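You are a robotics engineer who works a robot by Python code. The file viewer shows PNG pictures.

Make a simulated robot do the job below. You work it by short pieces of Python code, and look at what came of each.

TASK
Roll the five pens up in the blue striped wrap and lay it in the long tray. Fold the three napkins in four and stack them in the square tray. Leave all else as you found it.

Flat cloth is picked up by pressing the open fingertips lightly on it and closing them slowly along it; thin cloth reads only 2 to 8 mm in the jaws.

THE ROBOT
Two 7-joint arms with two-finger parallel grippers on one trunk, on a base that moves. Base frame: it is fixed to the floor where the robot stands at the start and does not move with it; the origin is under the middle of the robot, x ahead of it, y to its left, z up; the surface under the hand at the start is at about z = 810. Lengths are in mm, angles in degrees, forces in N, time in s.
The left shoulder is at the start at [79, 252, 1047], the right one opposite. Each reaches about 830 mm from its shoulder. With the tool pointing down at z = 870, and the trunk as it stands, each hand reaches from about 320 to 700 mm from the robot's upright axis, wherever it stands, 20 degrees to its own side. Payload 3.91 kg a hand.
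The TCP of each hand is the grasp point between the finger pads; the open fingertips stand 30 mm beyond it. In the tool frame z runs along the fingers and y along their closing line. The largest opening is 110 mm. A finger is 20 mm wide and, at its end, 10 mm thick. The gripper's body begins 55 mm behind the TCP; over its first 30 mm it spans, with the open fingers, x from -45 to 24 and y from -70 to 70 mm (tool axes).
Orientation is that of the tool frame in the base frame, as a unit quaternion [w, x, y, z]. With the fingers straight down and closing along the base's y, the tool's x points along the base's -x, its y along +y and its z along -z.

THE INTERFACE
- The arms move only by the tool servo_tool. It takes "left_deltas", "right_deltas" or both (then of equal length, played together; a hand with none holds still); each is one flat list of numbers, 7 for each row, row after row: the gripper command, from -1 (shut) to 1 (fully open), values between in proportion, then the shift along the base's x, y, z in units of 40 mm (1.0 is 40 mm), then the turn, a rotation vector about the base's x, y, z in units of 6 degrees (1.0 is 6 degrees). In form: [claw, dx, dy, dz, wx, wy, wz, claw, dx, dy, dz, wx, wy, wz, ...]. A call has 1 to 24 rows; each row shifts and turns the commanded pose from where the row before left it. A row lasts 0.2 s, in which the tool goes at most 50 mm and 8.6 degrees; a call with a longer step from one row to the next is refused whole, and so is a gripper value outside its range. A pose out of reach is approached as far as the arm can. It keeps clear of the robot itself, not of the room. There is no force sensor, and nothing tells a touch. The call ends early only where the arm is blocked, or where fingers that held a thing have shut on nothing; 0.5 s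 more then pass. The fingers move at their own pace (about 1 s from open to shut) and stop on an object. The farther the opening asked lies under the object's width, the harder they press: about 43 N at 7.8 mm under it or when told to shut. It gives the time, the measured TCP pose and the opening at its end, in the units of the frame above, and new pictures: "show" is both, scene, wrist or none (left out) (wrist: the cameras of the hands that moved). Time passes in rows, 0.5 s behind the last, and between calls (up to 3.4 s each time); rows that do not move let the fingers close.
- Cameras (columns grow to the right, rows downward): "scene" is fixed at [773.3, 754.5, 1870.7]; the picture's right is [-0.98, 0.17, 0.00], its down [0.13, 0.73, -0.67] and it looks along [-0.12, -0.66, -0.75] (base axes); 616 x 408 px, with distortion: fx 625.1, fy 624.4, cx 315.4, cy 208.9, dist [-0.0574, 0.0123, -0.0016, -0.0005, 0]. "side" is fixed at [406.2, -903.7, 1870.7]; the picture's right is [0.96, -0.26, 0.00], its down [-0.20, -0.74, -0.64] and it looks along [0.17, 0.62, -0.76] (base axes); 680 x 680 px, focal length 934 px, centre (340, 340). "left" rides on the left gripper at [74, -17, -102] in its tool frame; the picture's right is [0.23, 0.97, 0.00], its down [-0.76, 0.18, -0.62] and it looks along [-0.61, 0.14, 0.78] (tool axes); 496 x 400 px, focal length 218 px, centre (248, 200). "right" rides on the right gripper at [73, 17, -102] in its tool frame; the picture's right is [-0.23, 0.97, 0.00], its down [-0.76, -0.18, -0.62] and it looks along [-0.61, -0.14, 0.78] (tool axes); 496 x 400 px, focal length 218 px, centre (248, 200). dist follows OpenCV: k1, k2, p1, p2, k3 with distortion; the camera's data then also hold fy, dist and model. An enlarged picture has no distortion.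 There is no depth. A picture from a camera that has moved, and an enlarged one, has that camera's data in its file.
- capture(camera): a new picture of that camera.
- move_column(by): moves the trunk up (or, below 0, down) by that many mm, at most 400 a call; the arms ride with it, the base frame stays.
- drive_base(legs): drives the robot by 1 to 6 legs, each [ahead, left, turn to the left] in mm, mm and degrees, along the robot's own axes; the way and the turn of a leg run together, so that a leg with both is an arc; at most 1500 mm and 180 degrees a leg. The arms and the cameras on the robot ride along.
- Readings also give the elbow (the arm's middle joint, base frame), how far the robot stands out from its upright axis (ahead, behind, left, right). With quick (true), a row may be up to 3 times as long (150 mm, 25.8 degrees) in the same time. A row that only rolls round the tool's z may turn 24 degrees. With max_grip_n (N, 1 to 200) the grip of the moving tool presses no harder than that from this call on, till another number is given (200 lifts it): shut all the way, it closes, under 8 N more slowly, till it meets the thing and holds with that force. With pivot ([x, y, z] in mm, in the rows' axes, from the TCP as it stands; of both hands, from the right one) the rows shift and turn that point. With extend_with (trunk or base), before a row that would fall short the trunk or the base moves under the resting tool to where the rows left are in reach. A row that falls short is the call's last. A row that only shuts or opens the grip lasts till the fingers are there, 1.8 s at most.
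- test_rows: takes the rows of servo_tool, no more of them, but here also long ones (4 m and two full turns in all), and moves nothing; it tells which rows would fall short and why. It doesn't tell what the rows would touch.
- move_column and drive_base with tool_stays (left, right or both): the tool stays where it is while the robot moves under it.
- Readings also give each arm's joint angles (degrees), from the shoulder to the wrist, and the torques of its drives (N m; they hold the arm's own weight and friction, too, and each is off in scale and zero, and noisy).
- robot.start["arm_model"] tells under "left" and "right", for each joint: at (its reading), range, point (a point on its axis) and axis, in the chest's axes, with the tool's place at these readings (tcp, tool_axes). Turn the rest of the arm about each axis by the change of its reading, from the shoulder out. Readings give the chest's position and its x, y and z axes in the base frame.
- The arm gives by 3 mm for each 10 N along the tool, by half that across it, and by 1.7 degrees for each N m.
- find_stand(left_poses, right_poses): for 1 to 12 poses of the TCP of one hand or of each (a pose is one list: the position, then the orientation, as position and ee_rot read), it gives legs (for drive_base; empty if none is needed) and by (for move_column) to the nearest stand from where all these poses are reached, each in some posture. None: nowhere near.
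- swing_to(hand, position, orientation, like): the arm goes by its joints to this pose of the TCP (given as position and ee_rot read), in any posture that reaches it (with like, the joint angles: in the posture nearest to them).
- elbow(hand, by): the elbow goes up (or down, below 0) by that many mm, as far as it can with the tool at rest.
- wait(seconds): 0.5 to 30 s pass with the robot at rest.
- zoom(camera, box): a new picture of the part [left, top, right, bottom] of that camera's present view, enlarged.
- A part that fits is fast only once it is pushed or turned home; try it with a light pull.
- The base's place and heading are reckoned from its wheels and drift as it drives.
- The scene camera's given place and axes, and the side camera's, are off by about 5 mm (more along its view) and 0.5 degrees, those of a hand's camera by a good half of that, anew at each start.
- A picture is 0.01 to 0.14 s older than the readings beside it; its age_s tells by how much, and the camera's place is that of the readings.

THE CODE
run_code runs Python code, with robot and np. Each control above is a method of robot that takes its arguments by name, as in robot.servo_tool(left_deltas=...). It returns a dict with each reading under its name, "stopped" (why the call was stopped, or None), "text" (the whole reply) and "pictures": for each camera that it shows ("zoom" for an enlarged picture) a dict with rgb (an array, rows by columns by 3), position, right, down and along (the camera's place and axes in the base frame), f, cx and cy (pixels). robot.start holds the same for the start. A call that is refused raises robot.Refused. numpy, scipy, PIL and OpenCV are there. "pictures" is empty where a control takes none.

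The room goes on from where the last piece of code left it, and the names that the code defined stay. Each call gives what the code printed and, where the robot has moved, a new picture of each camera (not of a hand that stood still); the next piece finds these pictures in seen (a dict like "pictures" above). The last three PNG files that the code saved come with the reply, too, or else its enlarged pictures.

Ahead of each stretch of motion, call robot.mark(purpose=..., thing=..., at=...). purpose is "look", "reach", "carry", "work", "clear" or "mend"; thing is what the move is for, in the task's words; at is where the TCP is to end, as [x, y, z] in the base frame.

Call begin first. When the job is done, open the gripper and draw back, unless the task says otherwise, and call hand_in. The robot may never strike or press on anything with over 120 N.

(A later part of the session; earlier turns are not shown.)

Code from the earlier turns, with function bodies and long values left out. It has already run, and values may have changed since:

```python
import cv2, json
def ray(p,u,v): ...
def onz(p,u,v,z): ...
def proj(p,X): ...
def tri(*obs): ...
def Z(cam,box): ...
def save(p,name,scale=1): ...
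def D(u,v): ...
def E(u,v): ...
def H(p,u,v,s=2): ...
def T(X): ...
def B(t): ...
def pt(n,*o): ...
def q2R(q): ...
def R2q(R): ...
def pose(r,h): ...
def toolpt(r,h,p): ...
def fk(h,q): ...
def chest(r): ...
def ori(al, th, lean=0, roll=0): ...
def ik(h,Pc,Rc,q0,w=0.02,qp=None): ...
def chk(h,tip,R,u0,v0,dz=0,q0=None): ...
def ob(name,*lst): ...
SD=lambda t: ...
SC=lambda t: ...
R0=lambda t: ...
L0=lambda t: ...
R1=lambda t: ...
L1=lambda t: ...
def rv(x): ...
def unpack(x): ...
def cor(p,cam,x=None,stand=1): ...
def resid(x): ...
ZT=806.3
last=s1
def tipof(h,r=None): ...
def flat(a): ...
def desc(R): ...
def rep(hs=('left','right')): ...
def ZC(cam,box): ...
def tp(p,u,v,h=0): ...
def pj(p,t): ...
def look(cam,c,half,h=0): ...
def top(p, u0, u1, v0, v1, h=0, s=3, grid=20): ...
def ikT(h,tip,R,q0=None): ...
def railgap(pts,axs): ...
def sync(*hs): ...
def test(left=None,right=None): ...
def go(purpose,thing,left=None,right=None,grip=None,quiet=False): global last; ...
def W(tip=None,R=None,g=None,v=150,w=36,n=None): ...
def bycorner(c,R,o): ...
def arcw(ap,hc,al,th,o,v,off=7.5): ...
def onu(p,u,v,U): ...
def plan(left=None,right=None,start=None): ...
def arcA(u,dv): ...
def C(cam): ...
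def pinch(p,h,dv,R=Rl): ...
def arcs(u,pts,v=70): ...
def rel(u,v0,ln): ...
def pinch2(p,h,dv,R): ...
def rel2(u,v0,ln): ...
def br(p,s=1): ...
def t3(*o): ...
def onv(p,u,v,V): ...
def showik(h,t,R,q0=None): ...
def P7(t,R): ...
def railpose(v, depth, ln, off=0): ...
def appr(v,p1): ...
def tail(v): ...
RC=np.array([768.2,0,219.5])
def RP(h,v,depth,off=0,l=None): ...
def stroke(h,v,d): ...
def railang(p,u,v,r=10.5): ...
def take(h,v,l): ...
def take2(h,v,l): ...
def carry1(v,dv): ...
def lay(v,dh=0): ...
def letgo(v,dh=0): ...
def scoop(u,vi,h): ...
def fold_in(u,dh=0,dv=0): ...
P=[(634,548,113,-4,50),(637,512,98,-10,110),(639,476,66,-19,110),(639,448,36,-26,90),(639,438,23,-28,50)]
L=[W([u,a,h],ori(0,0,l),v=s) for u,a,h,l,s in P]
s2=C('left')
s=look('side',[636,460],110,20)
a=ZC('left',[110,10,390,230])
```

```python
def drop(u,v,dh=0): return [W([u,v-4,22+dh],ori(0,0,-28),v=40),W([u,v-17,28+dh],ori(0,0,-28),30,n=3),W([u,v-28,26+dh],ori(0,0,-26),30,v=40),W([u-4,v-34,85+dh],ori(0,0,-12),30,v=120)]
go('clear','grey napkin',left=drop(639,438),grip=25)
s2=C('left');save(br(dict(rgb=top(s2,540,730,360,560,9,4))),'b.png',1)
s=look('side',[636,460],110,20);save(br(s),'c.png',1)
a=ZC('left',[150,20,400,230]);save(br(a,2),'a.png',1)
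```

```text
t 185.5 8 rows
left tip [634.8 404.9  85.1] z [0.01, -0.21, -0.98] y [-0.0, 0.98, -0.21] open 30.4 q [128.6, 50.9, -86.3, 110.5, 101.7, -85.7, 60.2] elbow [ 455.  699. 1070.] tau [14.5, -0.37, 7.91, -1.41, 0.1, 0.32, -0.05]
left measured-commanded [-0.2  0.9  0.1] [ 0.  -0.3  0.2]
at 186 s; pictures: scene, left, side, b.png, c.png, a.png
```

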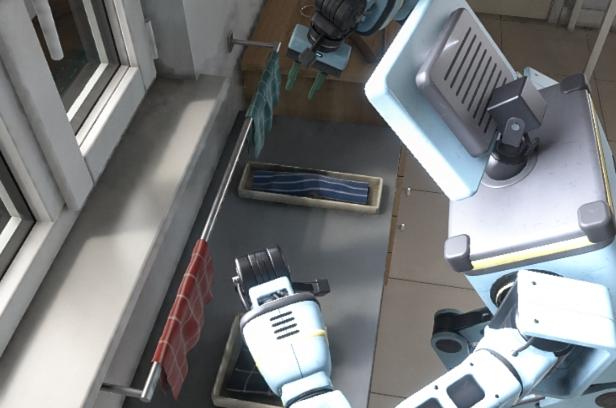

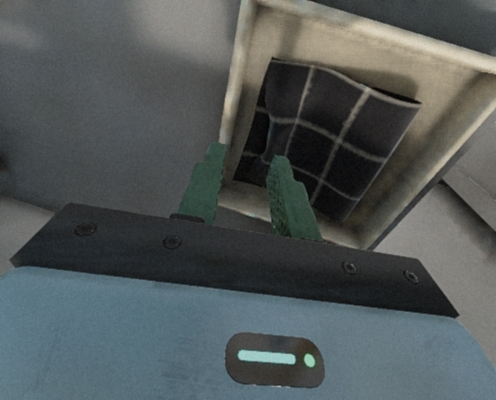

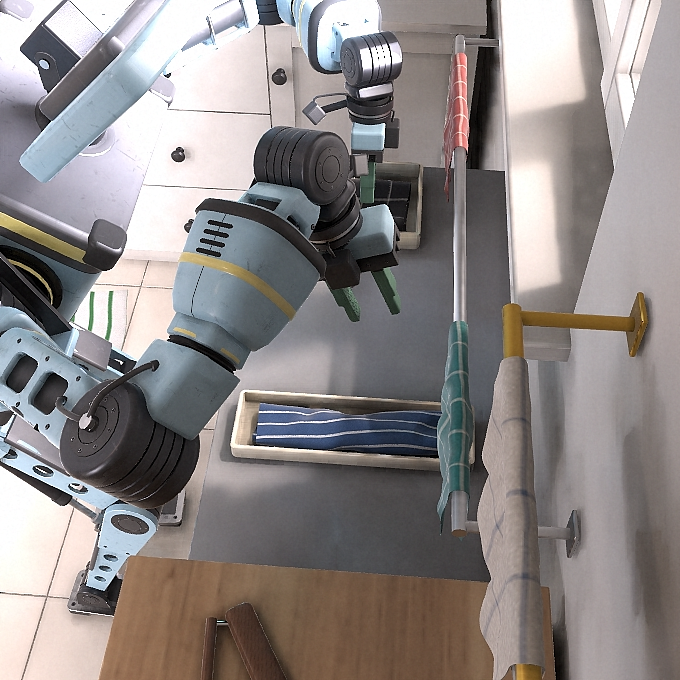

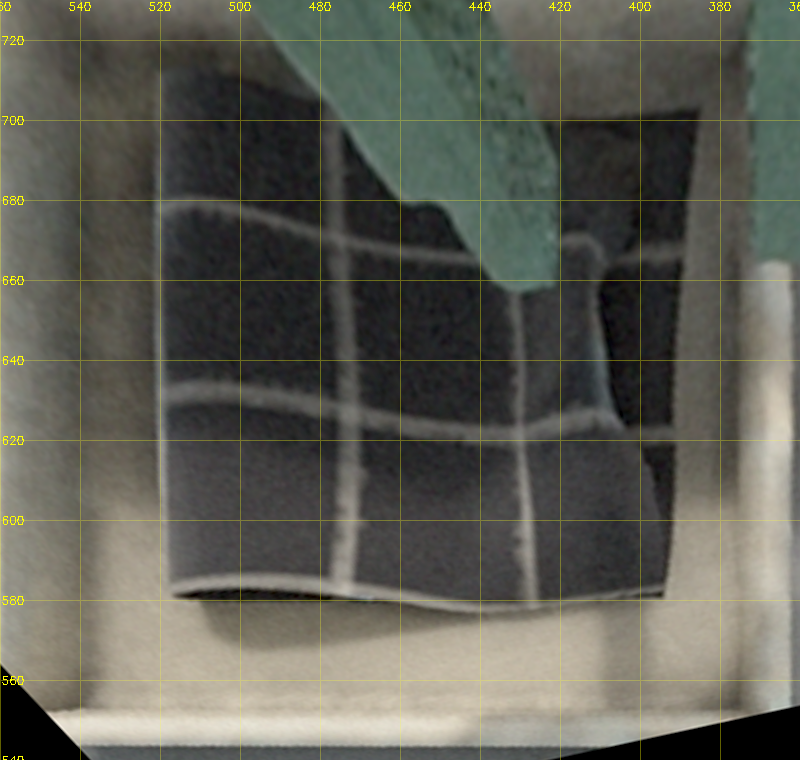

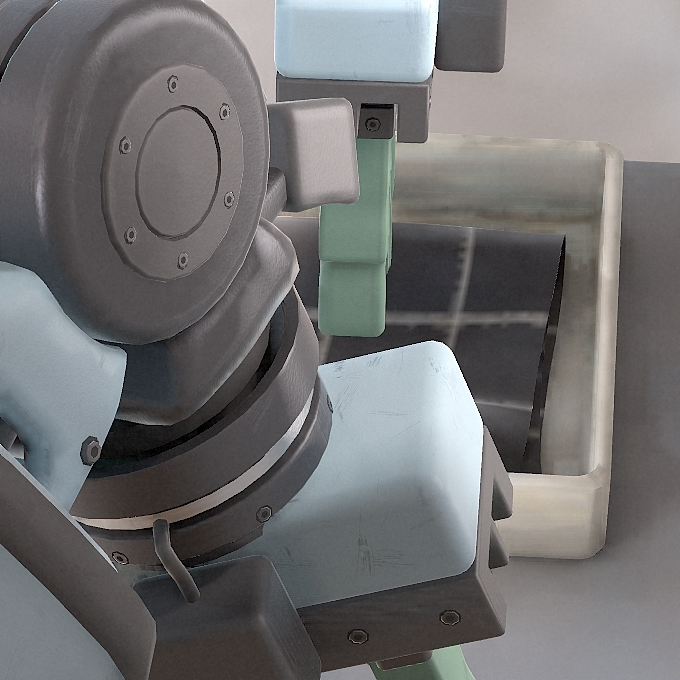

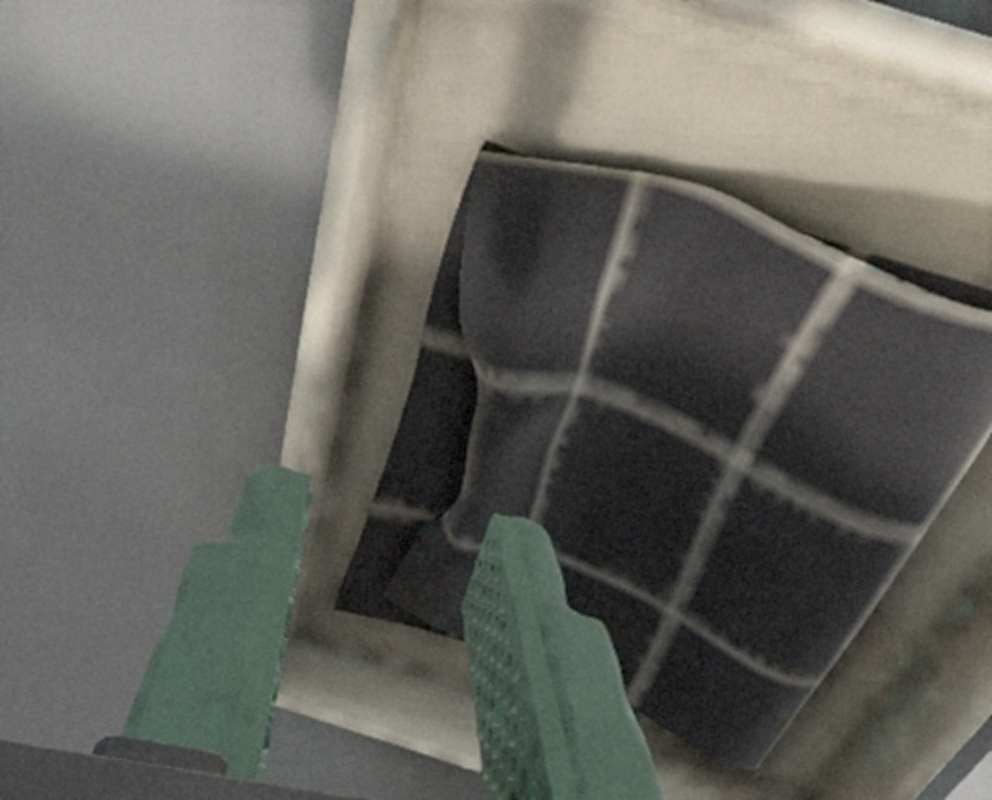

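```python
s1=ZC('side',[400,300,560,560]);s2=ZC('scene',[225,30,305,165]);r=ZC('right',[250,50,350,240])
save(br(s1,1.3),'a.png',1);save(br(s2,2),'b.png',1);save(br(r,2),'c.png',1)
```

```text
at 186 s; pictures: a.png, b.png, c.png
```

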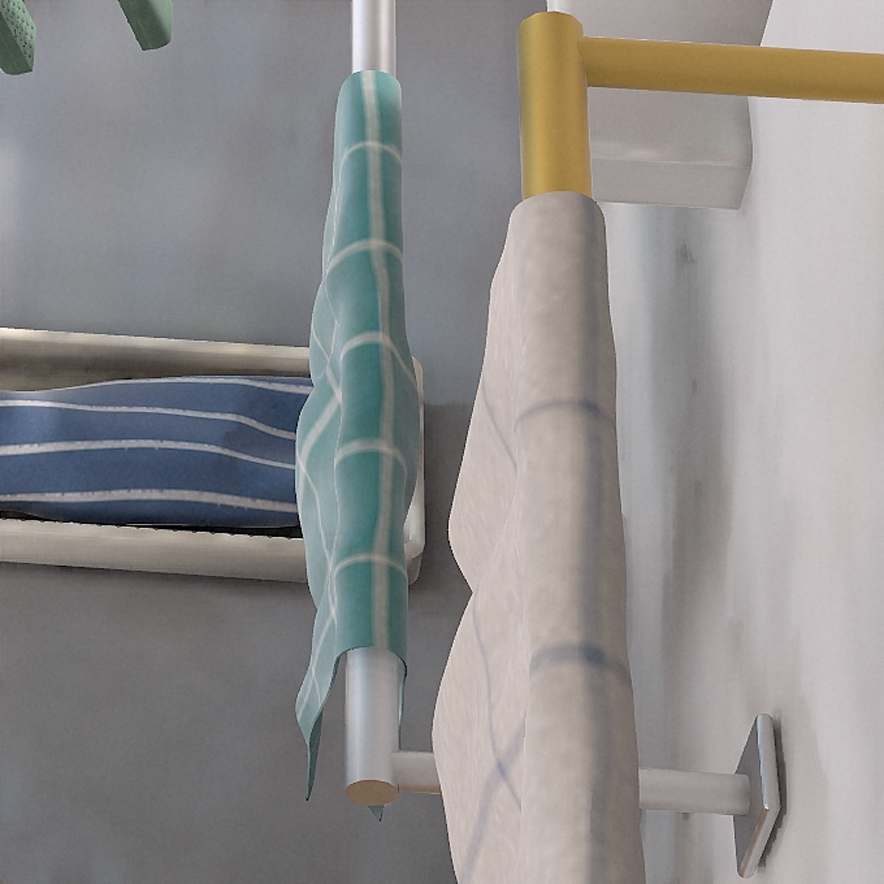

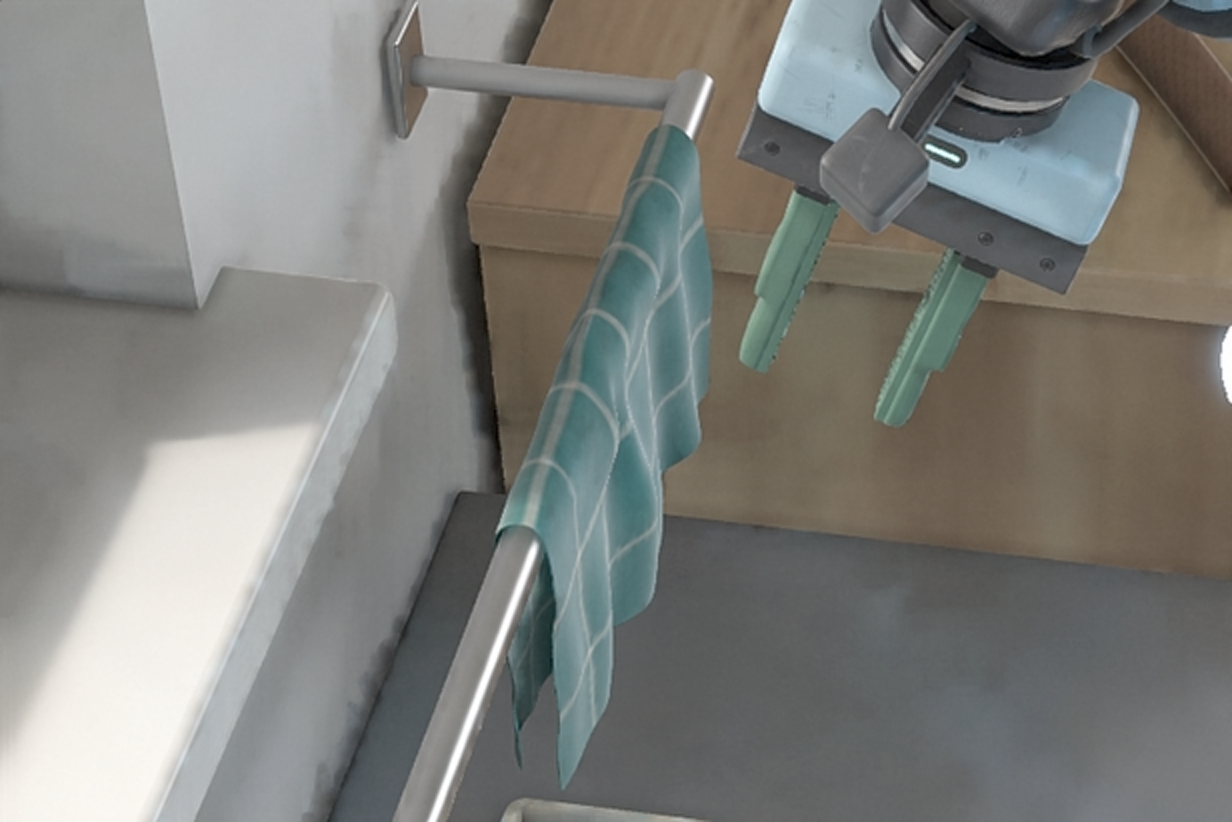

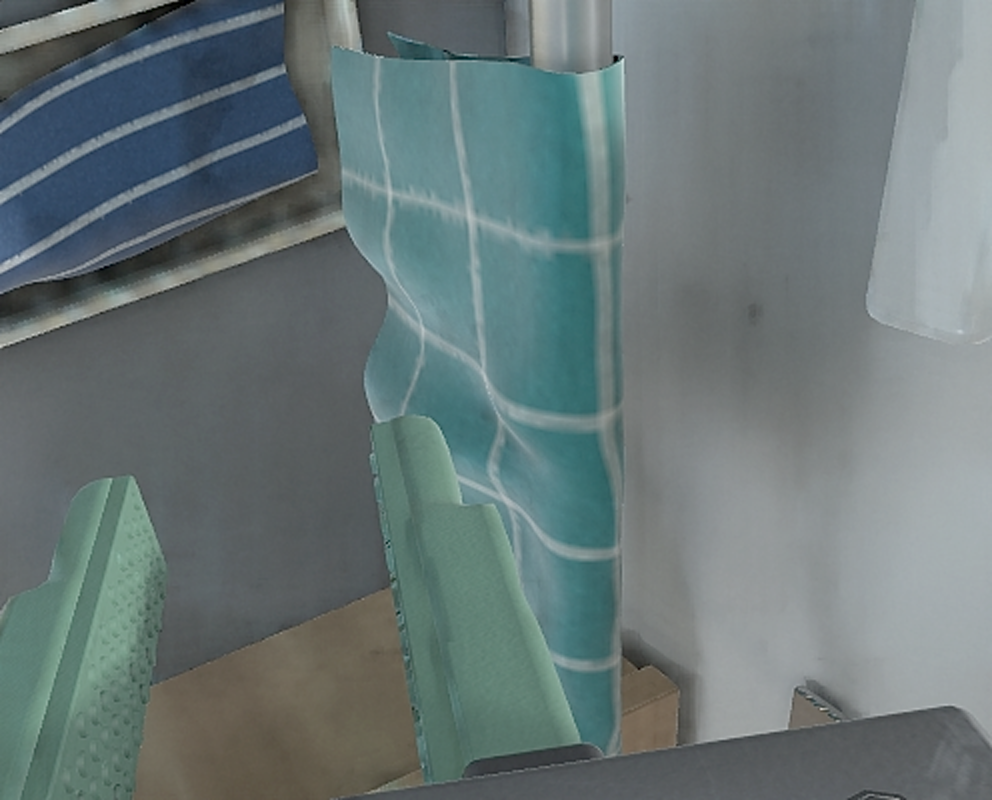

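```python
for x,y in [(368,72),(374,143),(376,241),(384,333),(387,442),(382,557),(380,646)]: print('side',railang(s1,x/1.3,y/1.3))
for x,y in [(530,525),(541,460),(570,385),(597,312),(620,244),(647,178),(667,126)]: print('scene',railang(s2,x/2,y/2))
for x,y in [(592,72),(602,245),(608,422)]: print('right',railang(r,x/2,y/2))
print('yellow end',onu(s1,552/1.3,30/1.3,785))
# bottom corners
print(t3((s2,565/2,790/2),(r,332/2,46/2)),t3((s2,521/2,768/2),(r,390/2,33/2)))
print(onv(s1,307/1.3,800/1.3,-203),onv(s1,380/1.3,820/1.3,-203))
for l in (12,16,20):
    p,R=railpose(-183+170,-16,l);showik('right',p,R)
```

```text
side (24, 11)
side (-8, 0)
side (-50, -4)
side (-88, -19)
side (-130, -24)
side (-173, -14)
side (-205, -10)
scene (29, 22)
scene (-4, -1)
scene (-45, 0)
scene (-87, -1)
scene (-128, -6)
scene (-169, -2)
scene (-203, -1)
right (25, 21)
right (-8, 12)
right (-51, 6)
yellow end [ 785.  -197.9  501.6]
(array([762.4,  26.8, 103.3]), [0.6, 0.6]) (array([778. ,  26.5, 111.2]), [0.4, 0.4])
[ 756.  -203.   127.1] [ 780.7 -203.   117. ]
right [764.9 -13.  235.2] [146.  34. -89.  77. -83.  98. -46.] 0.0 elbow [ 496. -202.  353.] wrist [719. -13. 450.]
right [763.8 -13.  234.9] [145.  36. -87.  82. -86.  97. -43.] 0.0 elbow [ 491. -214.  347.] wrist [703. -13. 446.]
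right [762.7 -13.  234.5] [144.  38. -86.  87. -90.  95. -41.] 0.0 elbow [ 486. -225.  341.] wrist [687. -13. 441.]
at 186 s; pictures: none, as the robot has not moved
```

```python
print(last['text'])
s=C('side');save(br(dict(rgb=top(s,-250,650,-700,600,-806,0.9,100))),'a.png',1)
```

```text
time_s: 185.5
left_position: [738.3, 163.5, 920.7]
left_ee_rot: [-0.016, 0.175, 0.979, -0.103]
left_opening: 30.4
left_joint angles: [128.6, 50.9, -86.3, 110.5, 101.7, -85.7, 60.2]
left_joint torques: [14.5, -0.37, 7.91, -1.41, 0.1, 0.32, -0.05]
left_elbow: [670.9, 496.1, 1069.9]
right_position: [614.6, -239.4, 1108.5]
right_ee_rot: [0.145, 0.808, 0.563, 0.099]
right_opening: 36.8
right_joint angles: [147.1, 44.1, -78.0, 103.8, -83.8, 103.6, -29.5]
right_joint torques: [13.72, -1.88, 7.89, -2.25, -0.23, -0.19, 0.01]
right_elbow: [341.1, -399.1, 1157.2]
left joints allow a turn about the tool's z of: [230.0, -110.0]
trunk travel left (down, up): [-308.0, 206.0]
robot x, y, heading: [207.0, 143.2, -20.4]
stands out: [550.0, 310.0, 560.0, 530.0]
chest position: [266.9, 122.6, 1057.4]
chest axes: [[0.7843, -0.2921, -0.5473], [0.3489, 0.9372, -0.0002], [0.5129, -0.1908, 0.837]]
at 186 s; pictures: a.png
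```

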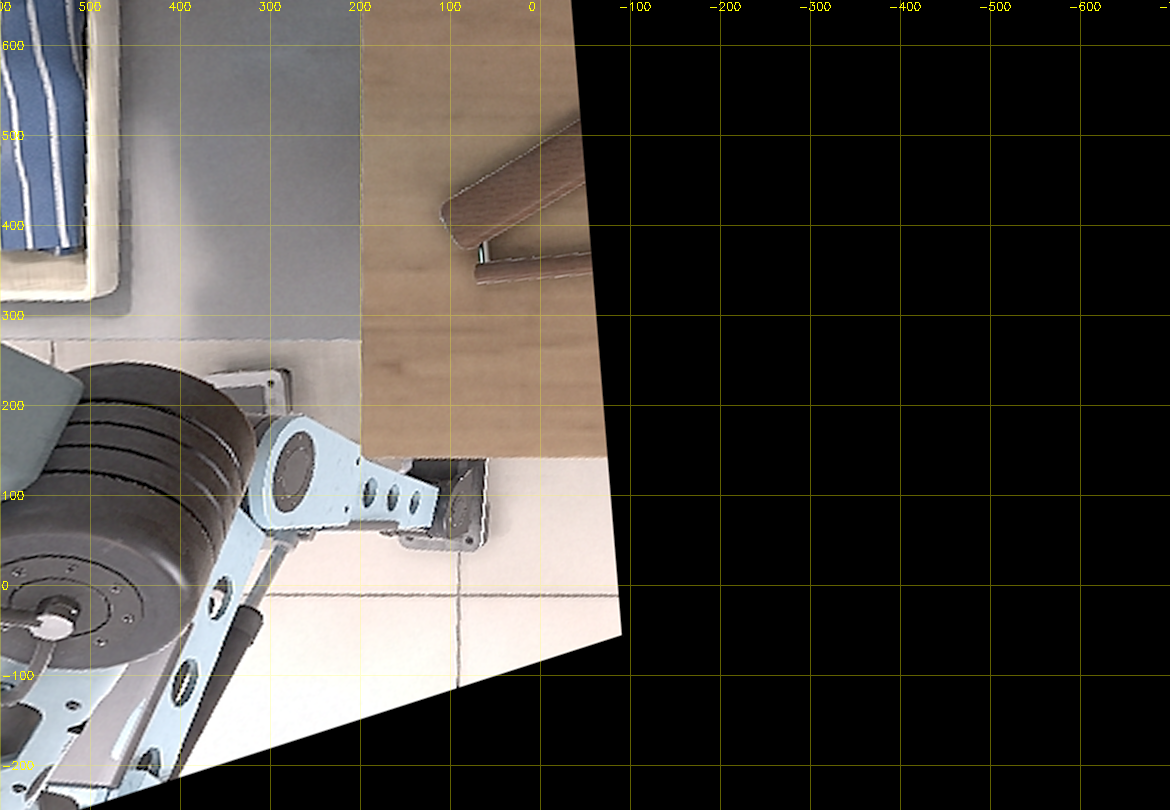

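```python
def chk(v0,items):
    for h,p,R in items:
        p=np.array(p,float);p[1]-=v0-207
        q0={'left':[134.6,29.9,-88.2,111.7,72.5,-89.1,-8.3],'right':[137.1,31.5,-91,112.5,-106.2,86.6,-8.4]}[h]
        q,e,pts,axs=ikT(h,p,R,q0);el=pts[3]+[0,v0-207,0];print(v0,h,(p+[0,v0-207,0]).round(),q.round(),round(e,1),'elbow',el.round())
print([ (j['range']) for j in robot.start['arm_model']['left']['joints']] if 'joints' in robot.start['arm_model']['left'] else robot.start['arm_model']['left'])
for v0 in (320,350,375):
    chk(v0,[('right',*railpose(375,22,10)),('left',*railpose(568,22,10)),('right',*railpose(375,-24,10)),('left',*railpose(568,-24,10)),('left',[583,300,12],ori(-90,0,34)),('right',[583,106,12],ori(-90,0,34)),('left',[550,300,16],ori(-90,0,24)),('right',[550,106,16],ori(-90,0,24))])
for v0 in (34,60):
    chk(v0,[('right',*railpose(-183,22,15)),('left',*railpose(7,22,15)),('left',*railpose(7,-24,15)),('left',[583,300,12],ori(-90,0,34)),('right',[583,106,12],ori(-90,0,34))])
```

```text
{'at': [145.48, 32.87, -75.69, 122.82, 120.74, -100.96, 95.17], 'range': [[-66.0, 170.0], [-23.0, 147.0], [-147.0, 147.0], [2.0, 144.0], [-164.0, 164.0], [-115.0, 115.0], [-172.0, 172.0]], 'point': [[20.0, 182.0, 0.0], [20.0, 252.0, 0.0], [67.5, 306.2, 69.1], [181.2, 408.2, 247.5], [177.2, 312.5, 284.8], [139.9, 108.2, 307.1], [169.9, 108.4, 261.0]], 'axis': [[0.0, -1.0, 0.0], [-0.8239, 0.0, 0.5667], [-0.476, -0.5428, -0.692], [0.8744, -0.2076, -0.4386], [0.1787, 0.9781, -0.1068], [-0.8347, 0.0932, -0.5427], [-0.5454, -0.0033, 0.8382]], 'slides': [False, False, False, False, False, False, False], 'tcp': [243.5, 108.8, 147.8], 'tool_axes': [[-0.8382, 0.0031, -0.5454], [0.0008, 1.0, 0.0045], [0.5454, 0.0033, -0.8382]]}
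320 right [772. 375. 198.] [141. -10. -87.  42. -86.  97. -38.] 0.0 elbow [532. 154. 340.]
320 left [772. 568. 198.] [141.  36. -89.  77.  95. -97. -49.] 0.0 elbow [496. 745. 329.]
320 right [764. 375. 243.] [146. -12. -86.  36. -84. 100. -41.] 0.1 elbow [519. 167. 364.]
320 left [764. 568. 243.] [ 146.   35.  -89.   74.   98. -101.  -50.] 0.0 elbow [491. 738. 354.]
320 left [583. 300.  12.] [ 128.    7. -102.  122.   57.  -93.   27.] 0.0 elbow [557. 585. 262.]
320 right [583. 106.  12.] [ 116.   58.  -93.  144. -133.   86.   -1.] 11.7 elbow [ 425. -196.  212.]
320 left [550. 300.  16.] [129.   8. -99. 122.  69. -90.  26.] 0.0 elbow [556. 589. 269.]
320 right [550. 106.  16.] [ 119.   58.  -91.  144. -118.   88.   -3.] 13.6 elbow [ 427. -196.  225.]
350 right [772. 375. 198.] [141.  -3. -88.  50. -85.  96. -36.] 0.0 elbow [539. 147. 342.]
350 left [772. 568. 198.] [141.  33. -88.  76.  95. -97. -46.] 0.0 elbow [505. 758. 332.]
350 right [764. 375. 243.] [146.  -5. -87.  46. -82. 100. -38.] 0.0 elbow [528. 157. 367.]
350 left [764. 568. 243.] [ 146.   31.  -89.   73.   98. -101.  -47.] 0.0 elbow [500. 751. 357.]
350 left [583. 300.  12.] [ 128.    2. -102.  117.   58.  -93.   27.] 0.0 elbow [557. 585. 262.]
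350 right [583. 106.  12.] [ 113.   65.  -90.  144. -133.   83.   -8.] 14.2 elbow [ 390. -189.  209.]
350 left [550. 300.  16.] [129.   3. -98. 117.  70. -90.  26.] 0.0 elbow [556. 589. 268.]
350 right [550. 106.  16.] [ 116.   65.  -88.  144. -117.   86.  -10.] 16.0 elbow [ 392. -189.  221.]
375 right [772. 375. 198.] [141.   2. -88.  56. -85.  96. -36.] 0.0 elbow [541. 144. 344.]
375 left [772. 568. 198.] [141.  30. -88.  76.  95. -97. -44.] 0.0 elbow [513. 768. 334.]
375 right [764. 375. 243.] [146.   0. -87.  52. -82. 100. -38.] 0.0 elbow [531. 153. 369.]
375 left [764. 568. 243.] [ 146.   28.  -88.   73.   99. -101.  -45.] 0.0 elbow [506. 760. 360.]
375 left [583. 300.  12.] [ 128.   -2. -101.  112.   59.  -93.   27.] 0.0 elbow [555. 586. 261.]
375 right [583. 106.  12.] [ 112.   71.  -89.  144. -132.   79.  -13.] 13.7 elbow [ 359. -181.  215.]
375 left [550. 300.  16.] [129.  -2. -98. 113.  70. -91.  25.] 0.0 elbow [555. 590. 267.]
375 right [550. 106.  16.] [ 116.   71.  -87.  144. -117.   83.  -15.] 15.5 elbow [ 360. -181.  224.]
34 right [ 774. -183.  198.] [141.  35. -88.  82. -88.  94. -43.] 0.0 elbow [ 498. -385.  331.]
34 left [774.   7. 198.] [140.  -1. -86.  56.  89. -95. -32.] 0.0 elbow [541. 250. 339.]
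34 left [762.   7. 243.] [145.  -2. -85.  54.  93. -98. -33.] 0.0 elbow [531. 245. 364.]
34 left [583. 300.  12.] [ 124.   69. -103.  144.   48.  -76.   -9.] 13.8 elbow [370. 588. 237.]
34 right [583. 106.  12.] [ 130.   -2. -103.  113. -120.   91.   28.] 0.0 elbow [ 555. -178.  270.]
60 right [ 774. -183.  198.] [141.  38. -88.  82. -88.  94. -46.] 0.0 elbow [ 489. -374.  328.]
60 left [774.   7. 198.] [140.  -6. -85.  50.  89. -95. -33.] 0.0 elbow [536. 246. 338.]
60 left [762.   7. 243.] [145.  -7. -85.  48.  92. -98. -34.] 0.0 elbow [526. 241. 363.]
60 left [583. 300.  12.] [ 124.   63. -103.  144.   48.  -80.   -3.] 13.8 elbow [402. 596. 237.]
60 right [583. 106.  12.] [ 130.    3. -103.  118. -121.   91.   28.] 0.0 elbow [ 556. -177.  272.]
at 186 s; pictures: none, as the robot has not moved
```

```python
L=[W([640,320,190],ori(-40,0,4),36,v=200,w=42),W([670,180,275],ori(-90,0,20),36,v=180,w=42)]
test(L)
go('reach','green napkin',left=L)
def drive(dv,purpose,thing):
    global last
    p=tipof('right');robot.mark(purpose=purpose,thing=thing,at=flat(B(p[0]+[0,dv,ZT]-30*p[1][:,2]).round(1)))
    last=robot.drive_base(legs=[[0,dv,0]]);print('stopped',last['stopped'],last['robot x, y, heading']);sync('left','right');rep()
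drive(-173,'reach','green napkin')
```

```text
12 rows every row is in reach
t 188.4 12 rows
left tip [670.  180.  274.1] z [0.34, 0.0, -0.94] y [0.94, -0.01, 0.34] open 36.5 q [149.0, 6.1, -80.2, 81.6, 94.5, -101.1, -13.8] elbow [ 522.  466. 1196.] tau [16.82, 3.2, 7.51, -2.26, -0.45, 0.16, -0.02]
left measured-commanded [-0.   0.  -0.9] [ 0.1  0.3 -0.3]
stopped None [146.9, -17.3, -20.3]
left tip [668.7   7.4 274.2] z [0.34, -0.0, -0.94] y [0.94, -0.0, 0.34] open 36.5 q [149.0, 6.1, -80.2, 81.7, 94.5, -101.1, -13.6] elbow [ 521.  293. 1196.] tau [16.02, 2.71, 7.71, -2.26, -0.39, 0.24, -0.01]
right tip [ 669.2 -182.6  274.4] z [0.35, -0.0, -0.94] y [0.94, 0.0, 0.35] open 36.8 q [147.2, 44.1, -77.9, 103.7, -83.8, 103.7, -29.5] elbow [ 458. -428. 1157.] tau [13.94, -2.51, 7.61, -2.27, -0.26, -0.15, 0.06]
at 191 s; pictures: scene, right, left, side
```

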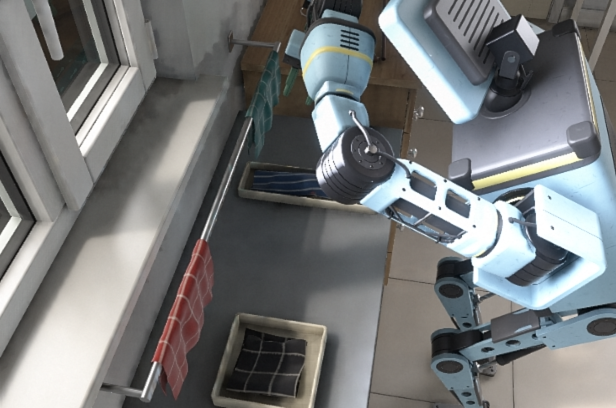

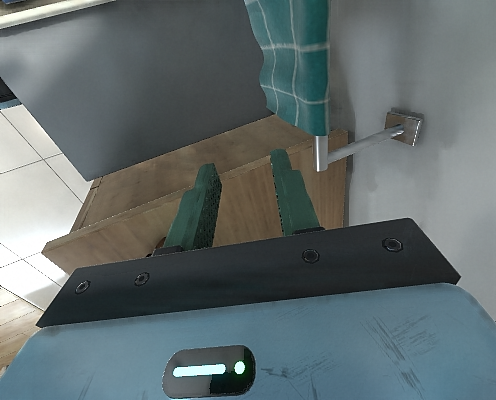

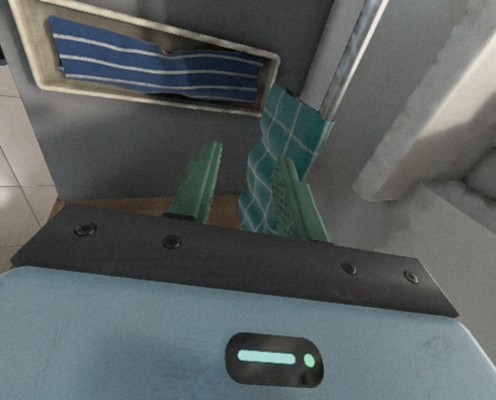

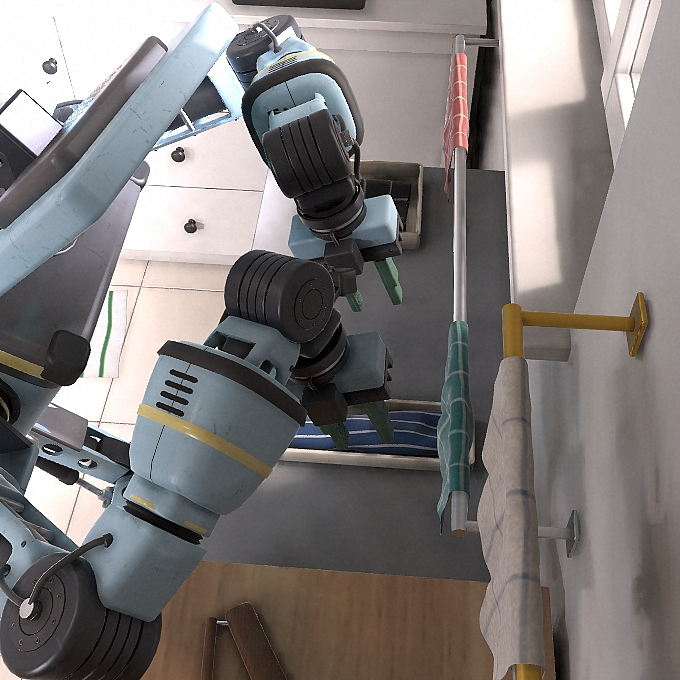

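```python
def drawrail(p,v0,v1,s=2):
    im=br(p,s).copy()
    o=T(p['position'])-[0,0,ZT]
    for vv in np.linspace(v0,v1,25):
        c=RC+[0,vv,0];d=(c-o);d[1]=0;d/=np.linalg.norm(d);n=np.array([d[2],0,-d[0]])
        for sg in(-1,1):
            q=pj(p,[c+sg*8*n])[0]*s;cv2.circle(im,(int(q[0]),int(q[1])),2,(255,0,0),-1)
    return im
a=ZC('left',[260,0,400,150]);b=ZC('right',[270,80,370,190])
save(np.hstack([drawrail(a,27,140,1.6),drawrail(b,-250,-203,1.6)]),'a.png',1)
s=look('scene',[636,460],110,20);save(br(s,1.6),'b.png',1);save(br(dict(rgb=top(s,540,730,360,560,10,4))),'c.png',1)
```

```text
at 191 s; pictures: a.png, b.png, c.png
```

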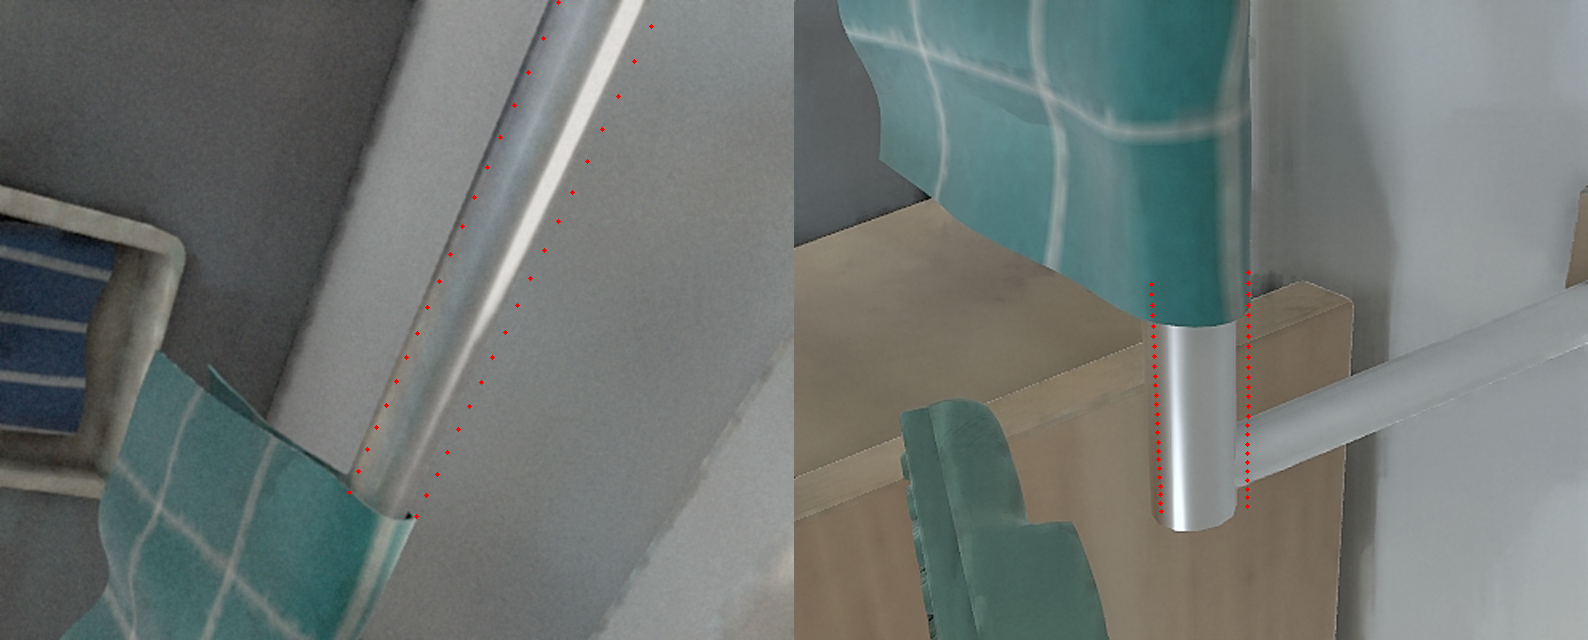

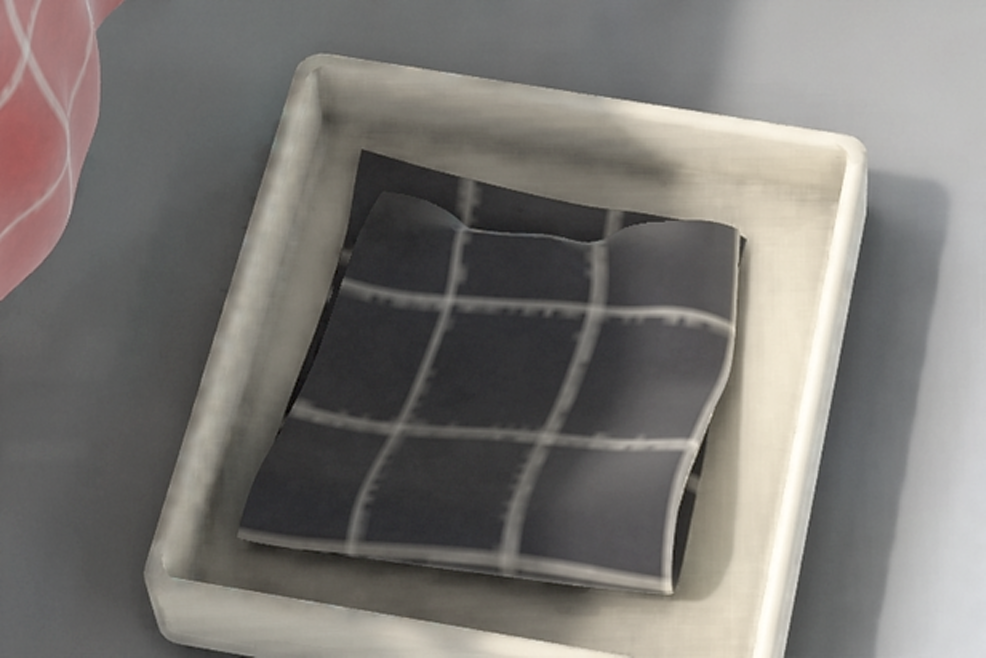

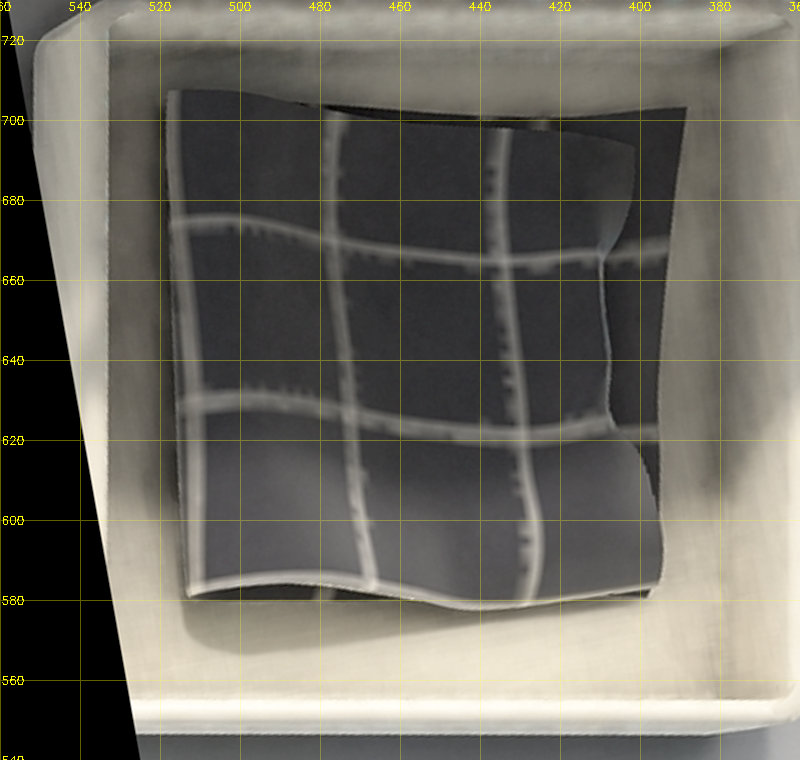

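```python
def RQ(h,v,d,l,du=0):
    p,R=RP(h,v,d,0,l);return p+[du,0,0],R
def take3(h,v,l,du): return [W(RQ(h,v,-30,l,du)[0]+[-25,0,10],ori(-90,0,l),40,v=130),W(*RQ(h,v,-18,l,du),40,v=90),W(*RQ(h,v,22,l,du),40,v=60)]
def take4(h,v,l,du): return [W(None,None,0,n=1),W(n=2),W(*RQ(h,v,3,l,du),v=25),W(*RQ(h,v,-16,l,du),v=22),W(n=1)]
L=take3('left',7,15,-2);Rr=take3('right',-184,15,-2)
test(L,Rr)
go('reach','green napkin',L,Rr,grip=14)
a=ZC('left',[170,70,330,210]);b=ZC('right',[170,70,330,210])
save(np.hstack([br(a,1.6),br(b,1.6)]),'a.png',1)
```

```text
8 rows every row is in reach
t 192.8 8 rows
left tip [771.5   5.8 198.6] z [0.26, 0.0, -0.97] y [0.97, -0.0, 0.26] open 40.3 q [140.3, -1.2, -85.8, 56.9, 89.4, -94.7, -32.1] elbow [ 540.  249. 1145.] tau [18.95, 2.81, 6.56, -1.19, -0.29, 0.12, -0.05]
right tip [ 771.9 -185.   197.9] z [0.26, -0.0, -0.97] y [0.97, 0.0, 0.26] open 39.7 q [137.6, 35.5, -82.5, 82.2, -91.4, 97.1, -43.4] elbow [ 501. -386. 1121.] tau [17.57, -1.69, 8.68, -1.0, -0.1, -0.12, -0.03]
left measured-commanded [-0.2 -1.2  0.4] [ 0.1 -0.  -0.2]
right measured-commanded [-0.3 -1.  -0.3] [-0.   0.   0.1]
at 193 s; pictures: scene, right, left, side, a.png
```

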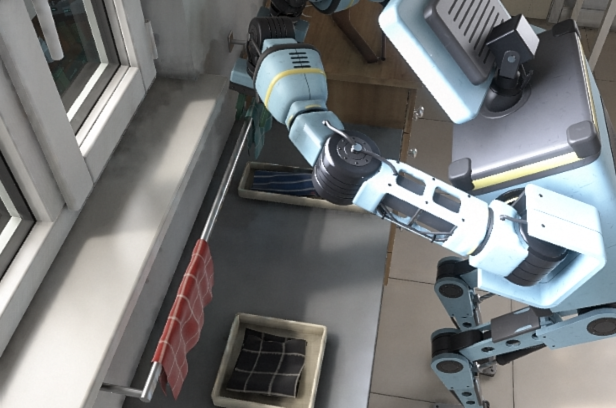

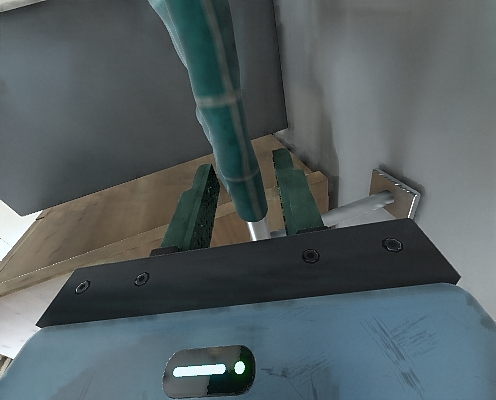

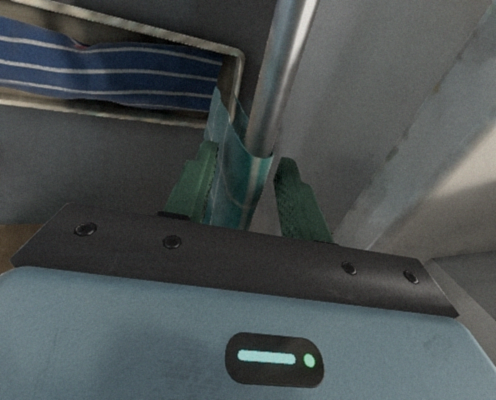

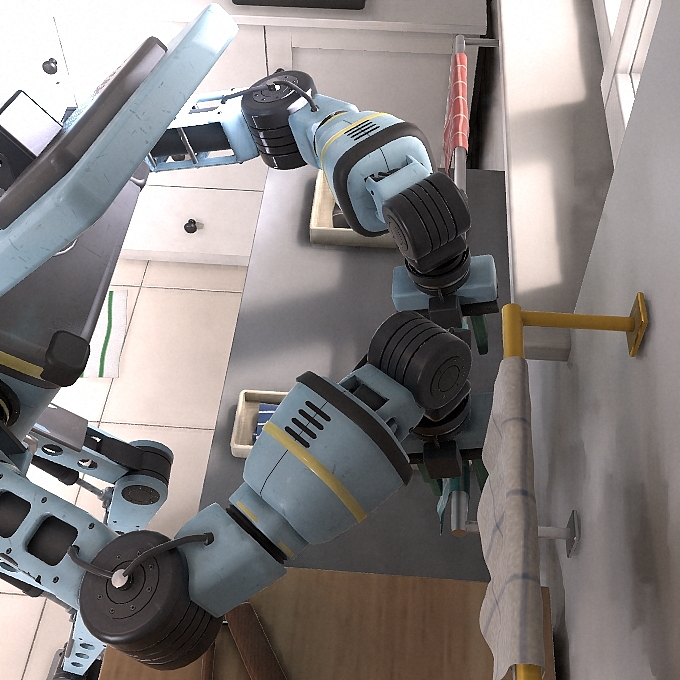

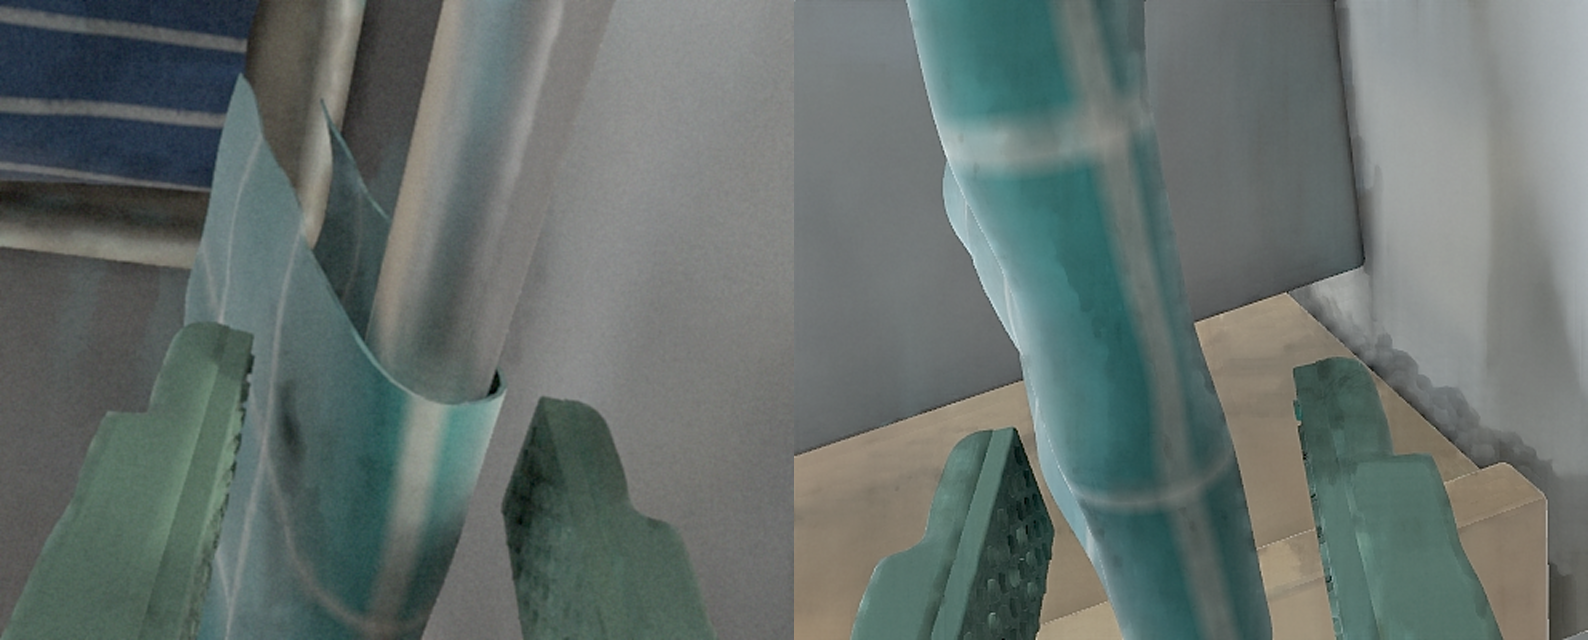

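```python
go('work','green napkin',take4('left',7,15,-2),take4('right',-184,15,-2),grip=14)
a=ZC('left',[170,70,330,210]);b=ZC('right',[170,70,330,210])
save(np.hstack([br(a,1.6),br(b,1.6)]),'a.png',1)
```

```text
t 197.7 13 rows
left tip [762.1   5.7 235.7] z [0.26, 0.0, -0.96] y [0.96, 0.0, 0.26] open 7.2 q [143.3, -1.9, -83.4, 55.4, 90.3, -98.1, -32.3] elbow [ 534.  246. 1163.] tau [18.55, 3.28, 6.08, -1.74, -0.27, 0.14, -0.09]
right tip [ 762.3 -184.5  235.2] z [0.26, 0.0, -0.96] y [0.96, -0.0, 0.26] open 2.3 q [140.8, 34.9, -80.8, 81.1, -89.5, 100.7, -43.4] elbow [ 498. -383. 1138.] tau [17.07, -0.86, 8.11, -0.9, -0.14, -0.2, 0.02]
left measured-commanded [ 0.2 -1.3  0.7] [-0.  -0.3  0.2]
right measured-commanded [-0.  -0.5  0.2] [ 0.2 -0.2 -0.1]
at 198 s; pictures: scene, right, left, side, a.png
```

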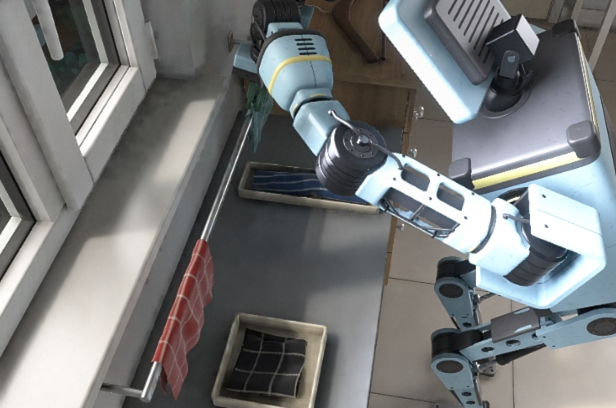

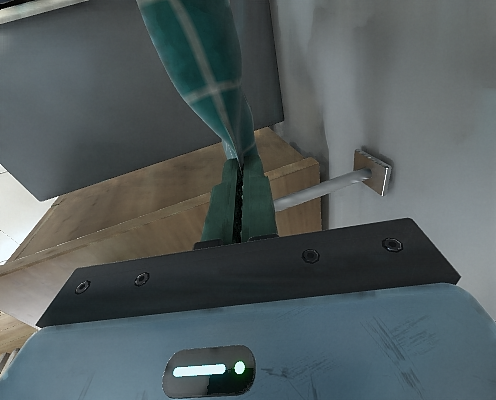

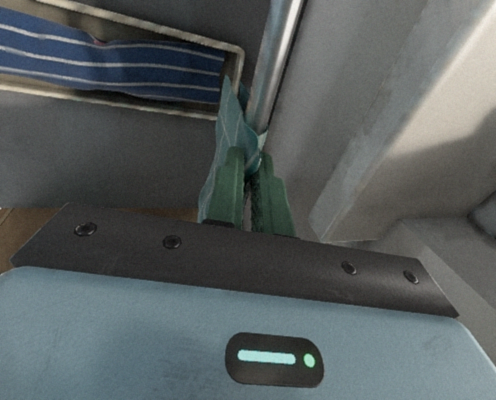

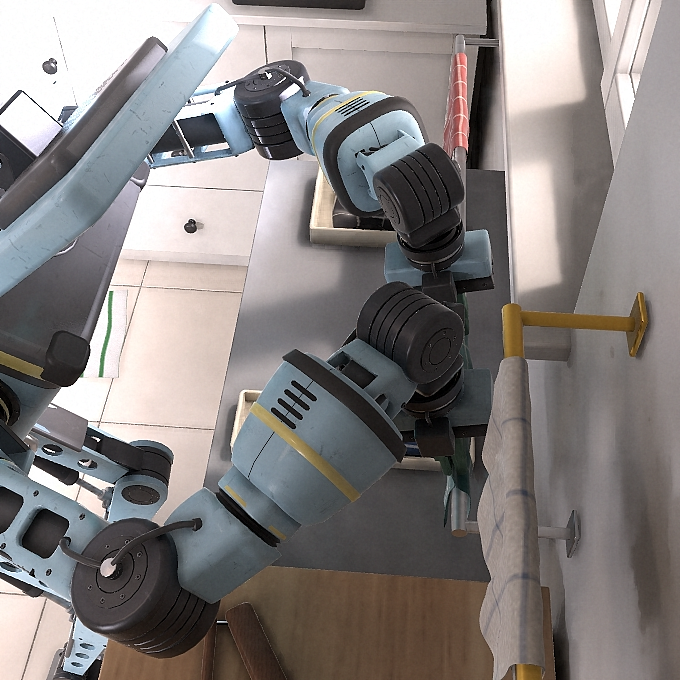

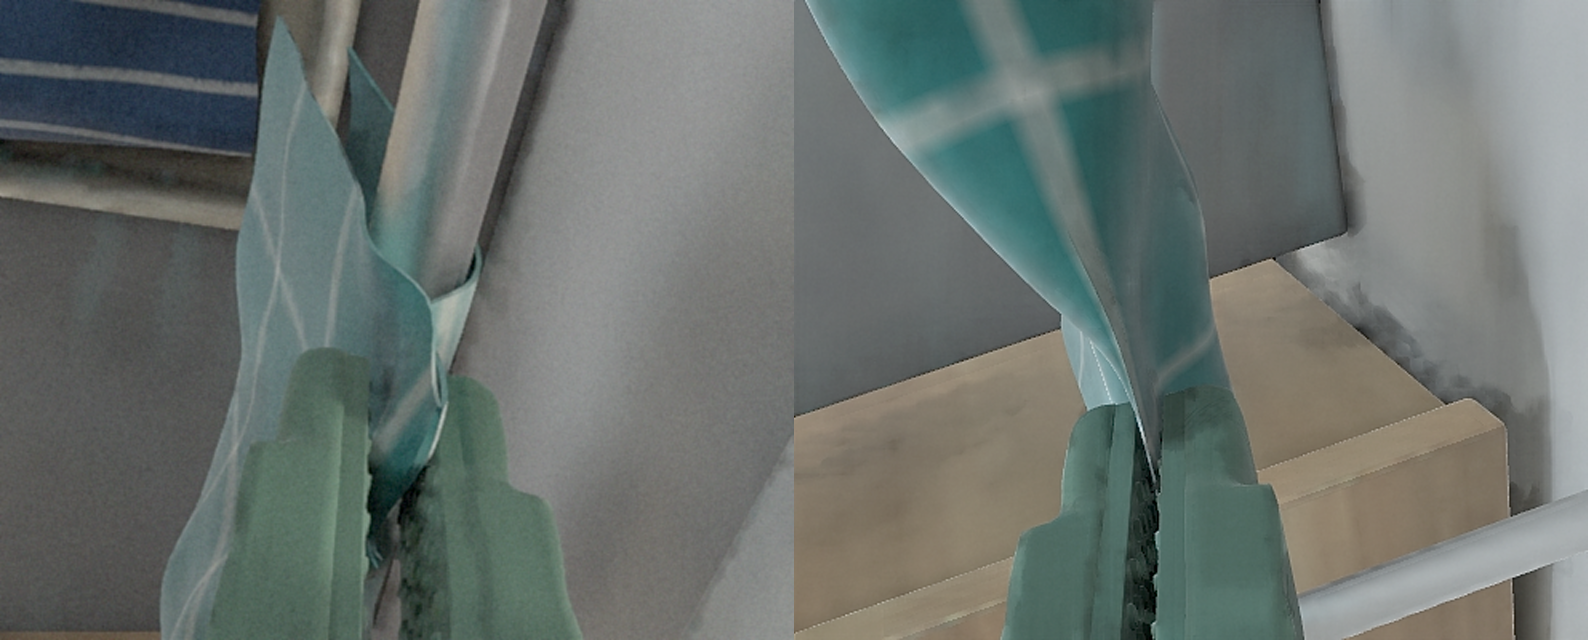

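```python
r=robot.capture(camera='left');print(r.get('left_opening'),r.get('time_s'))
a=ZC('left',[215,115,295,215]);save(br(a,2.2),'a.png',1)
b=ZC('scene',[225,70,295,165]);save(br(b,2),'b.png',1)
c=ZC('right',[120,0,280,180]);save(br(c,2),'c.png',1)
```

```text
None None
at 198 s; pictures: a.png, b.png, c.png
```

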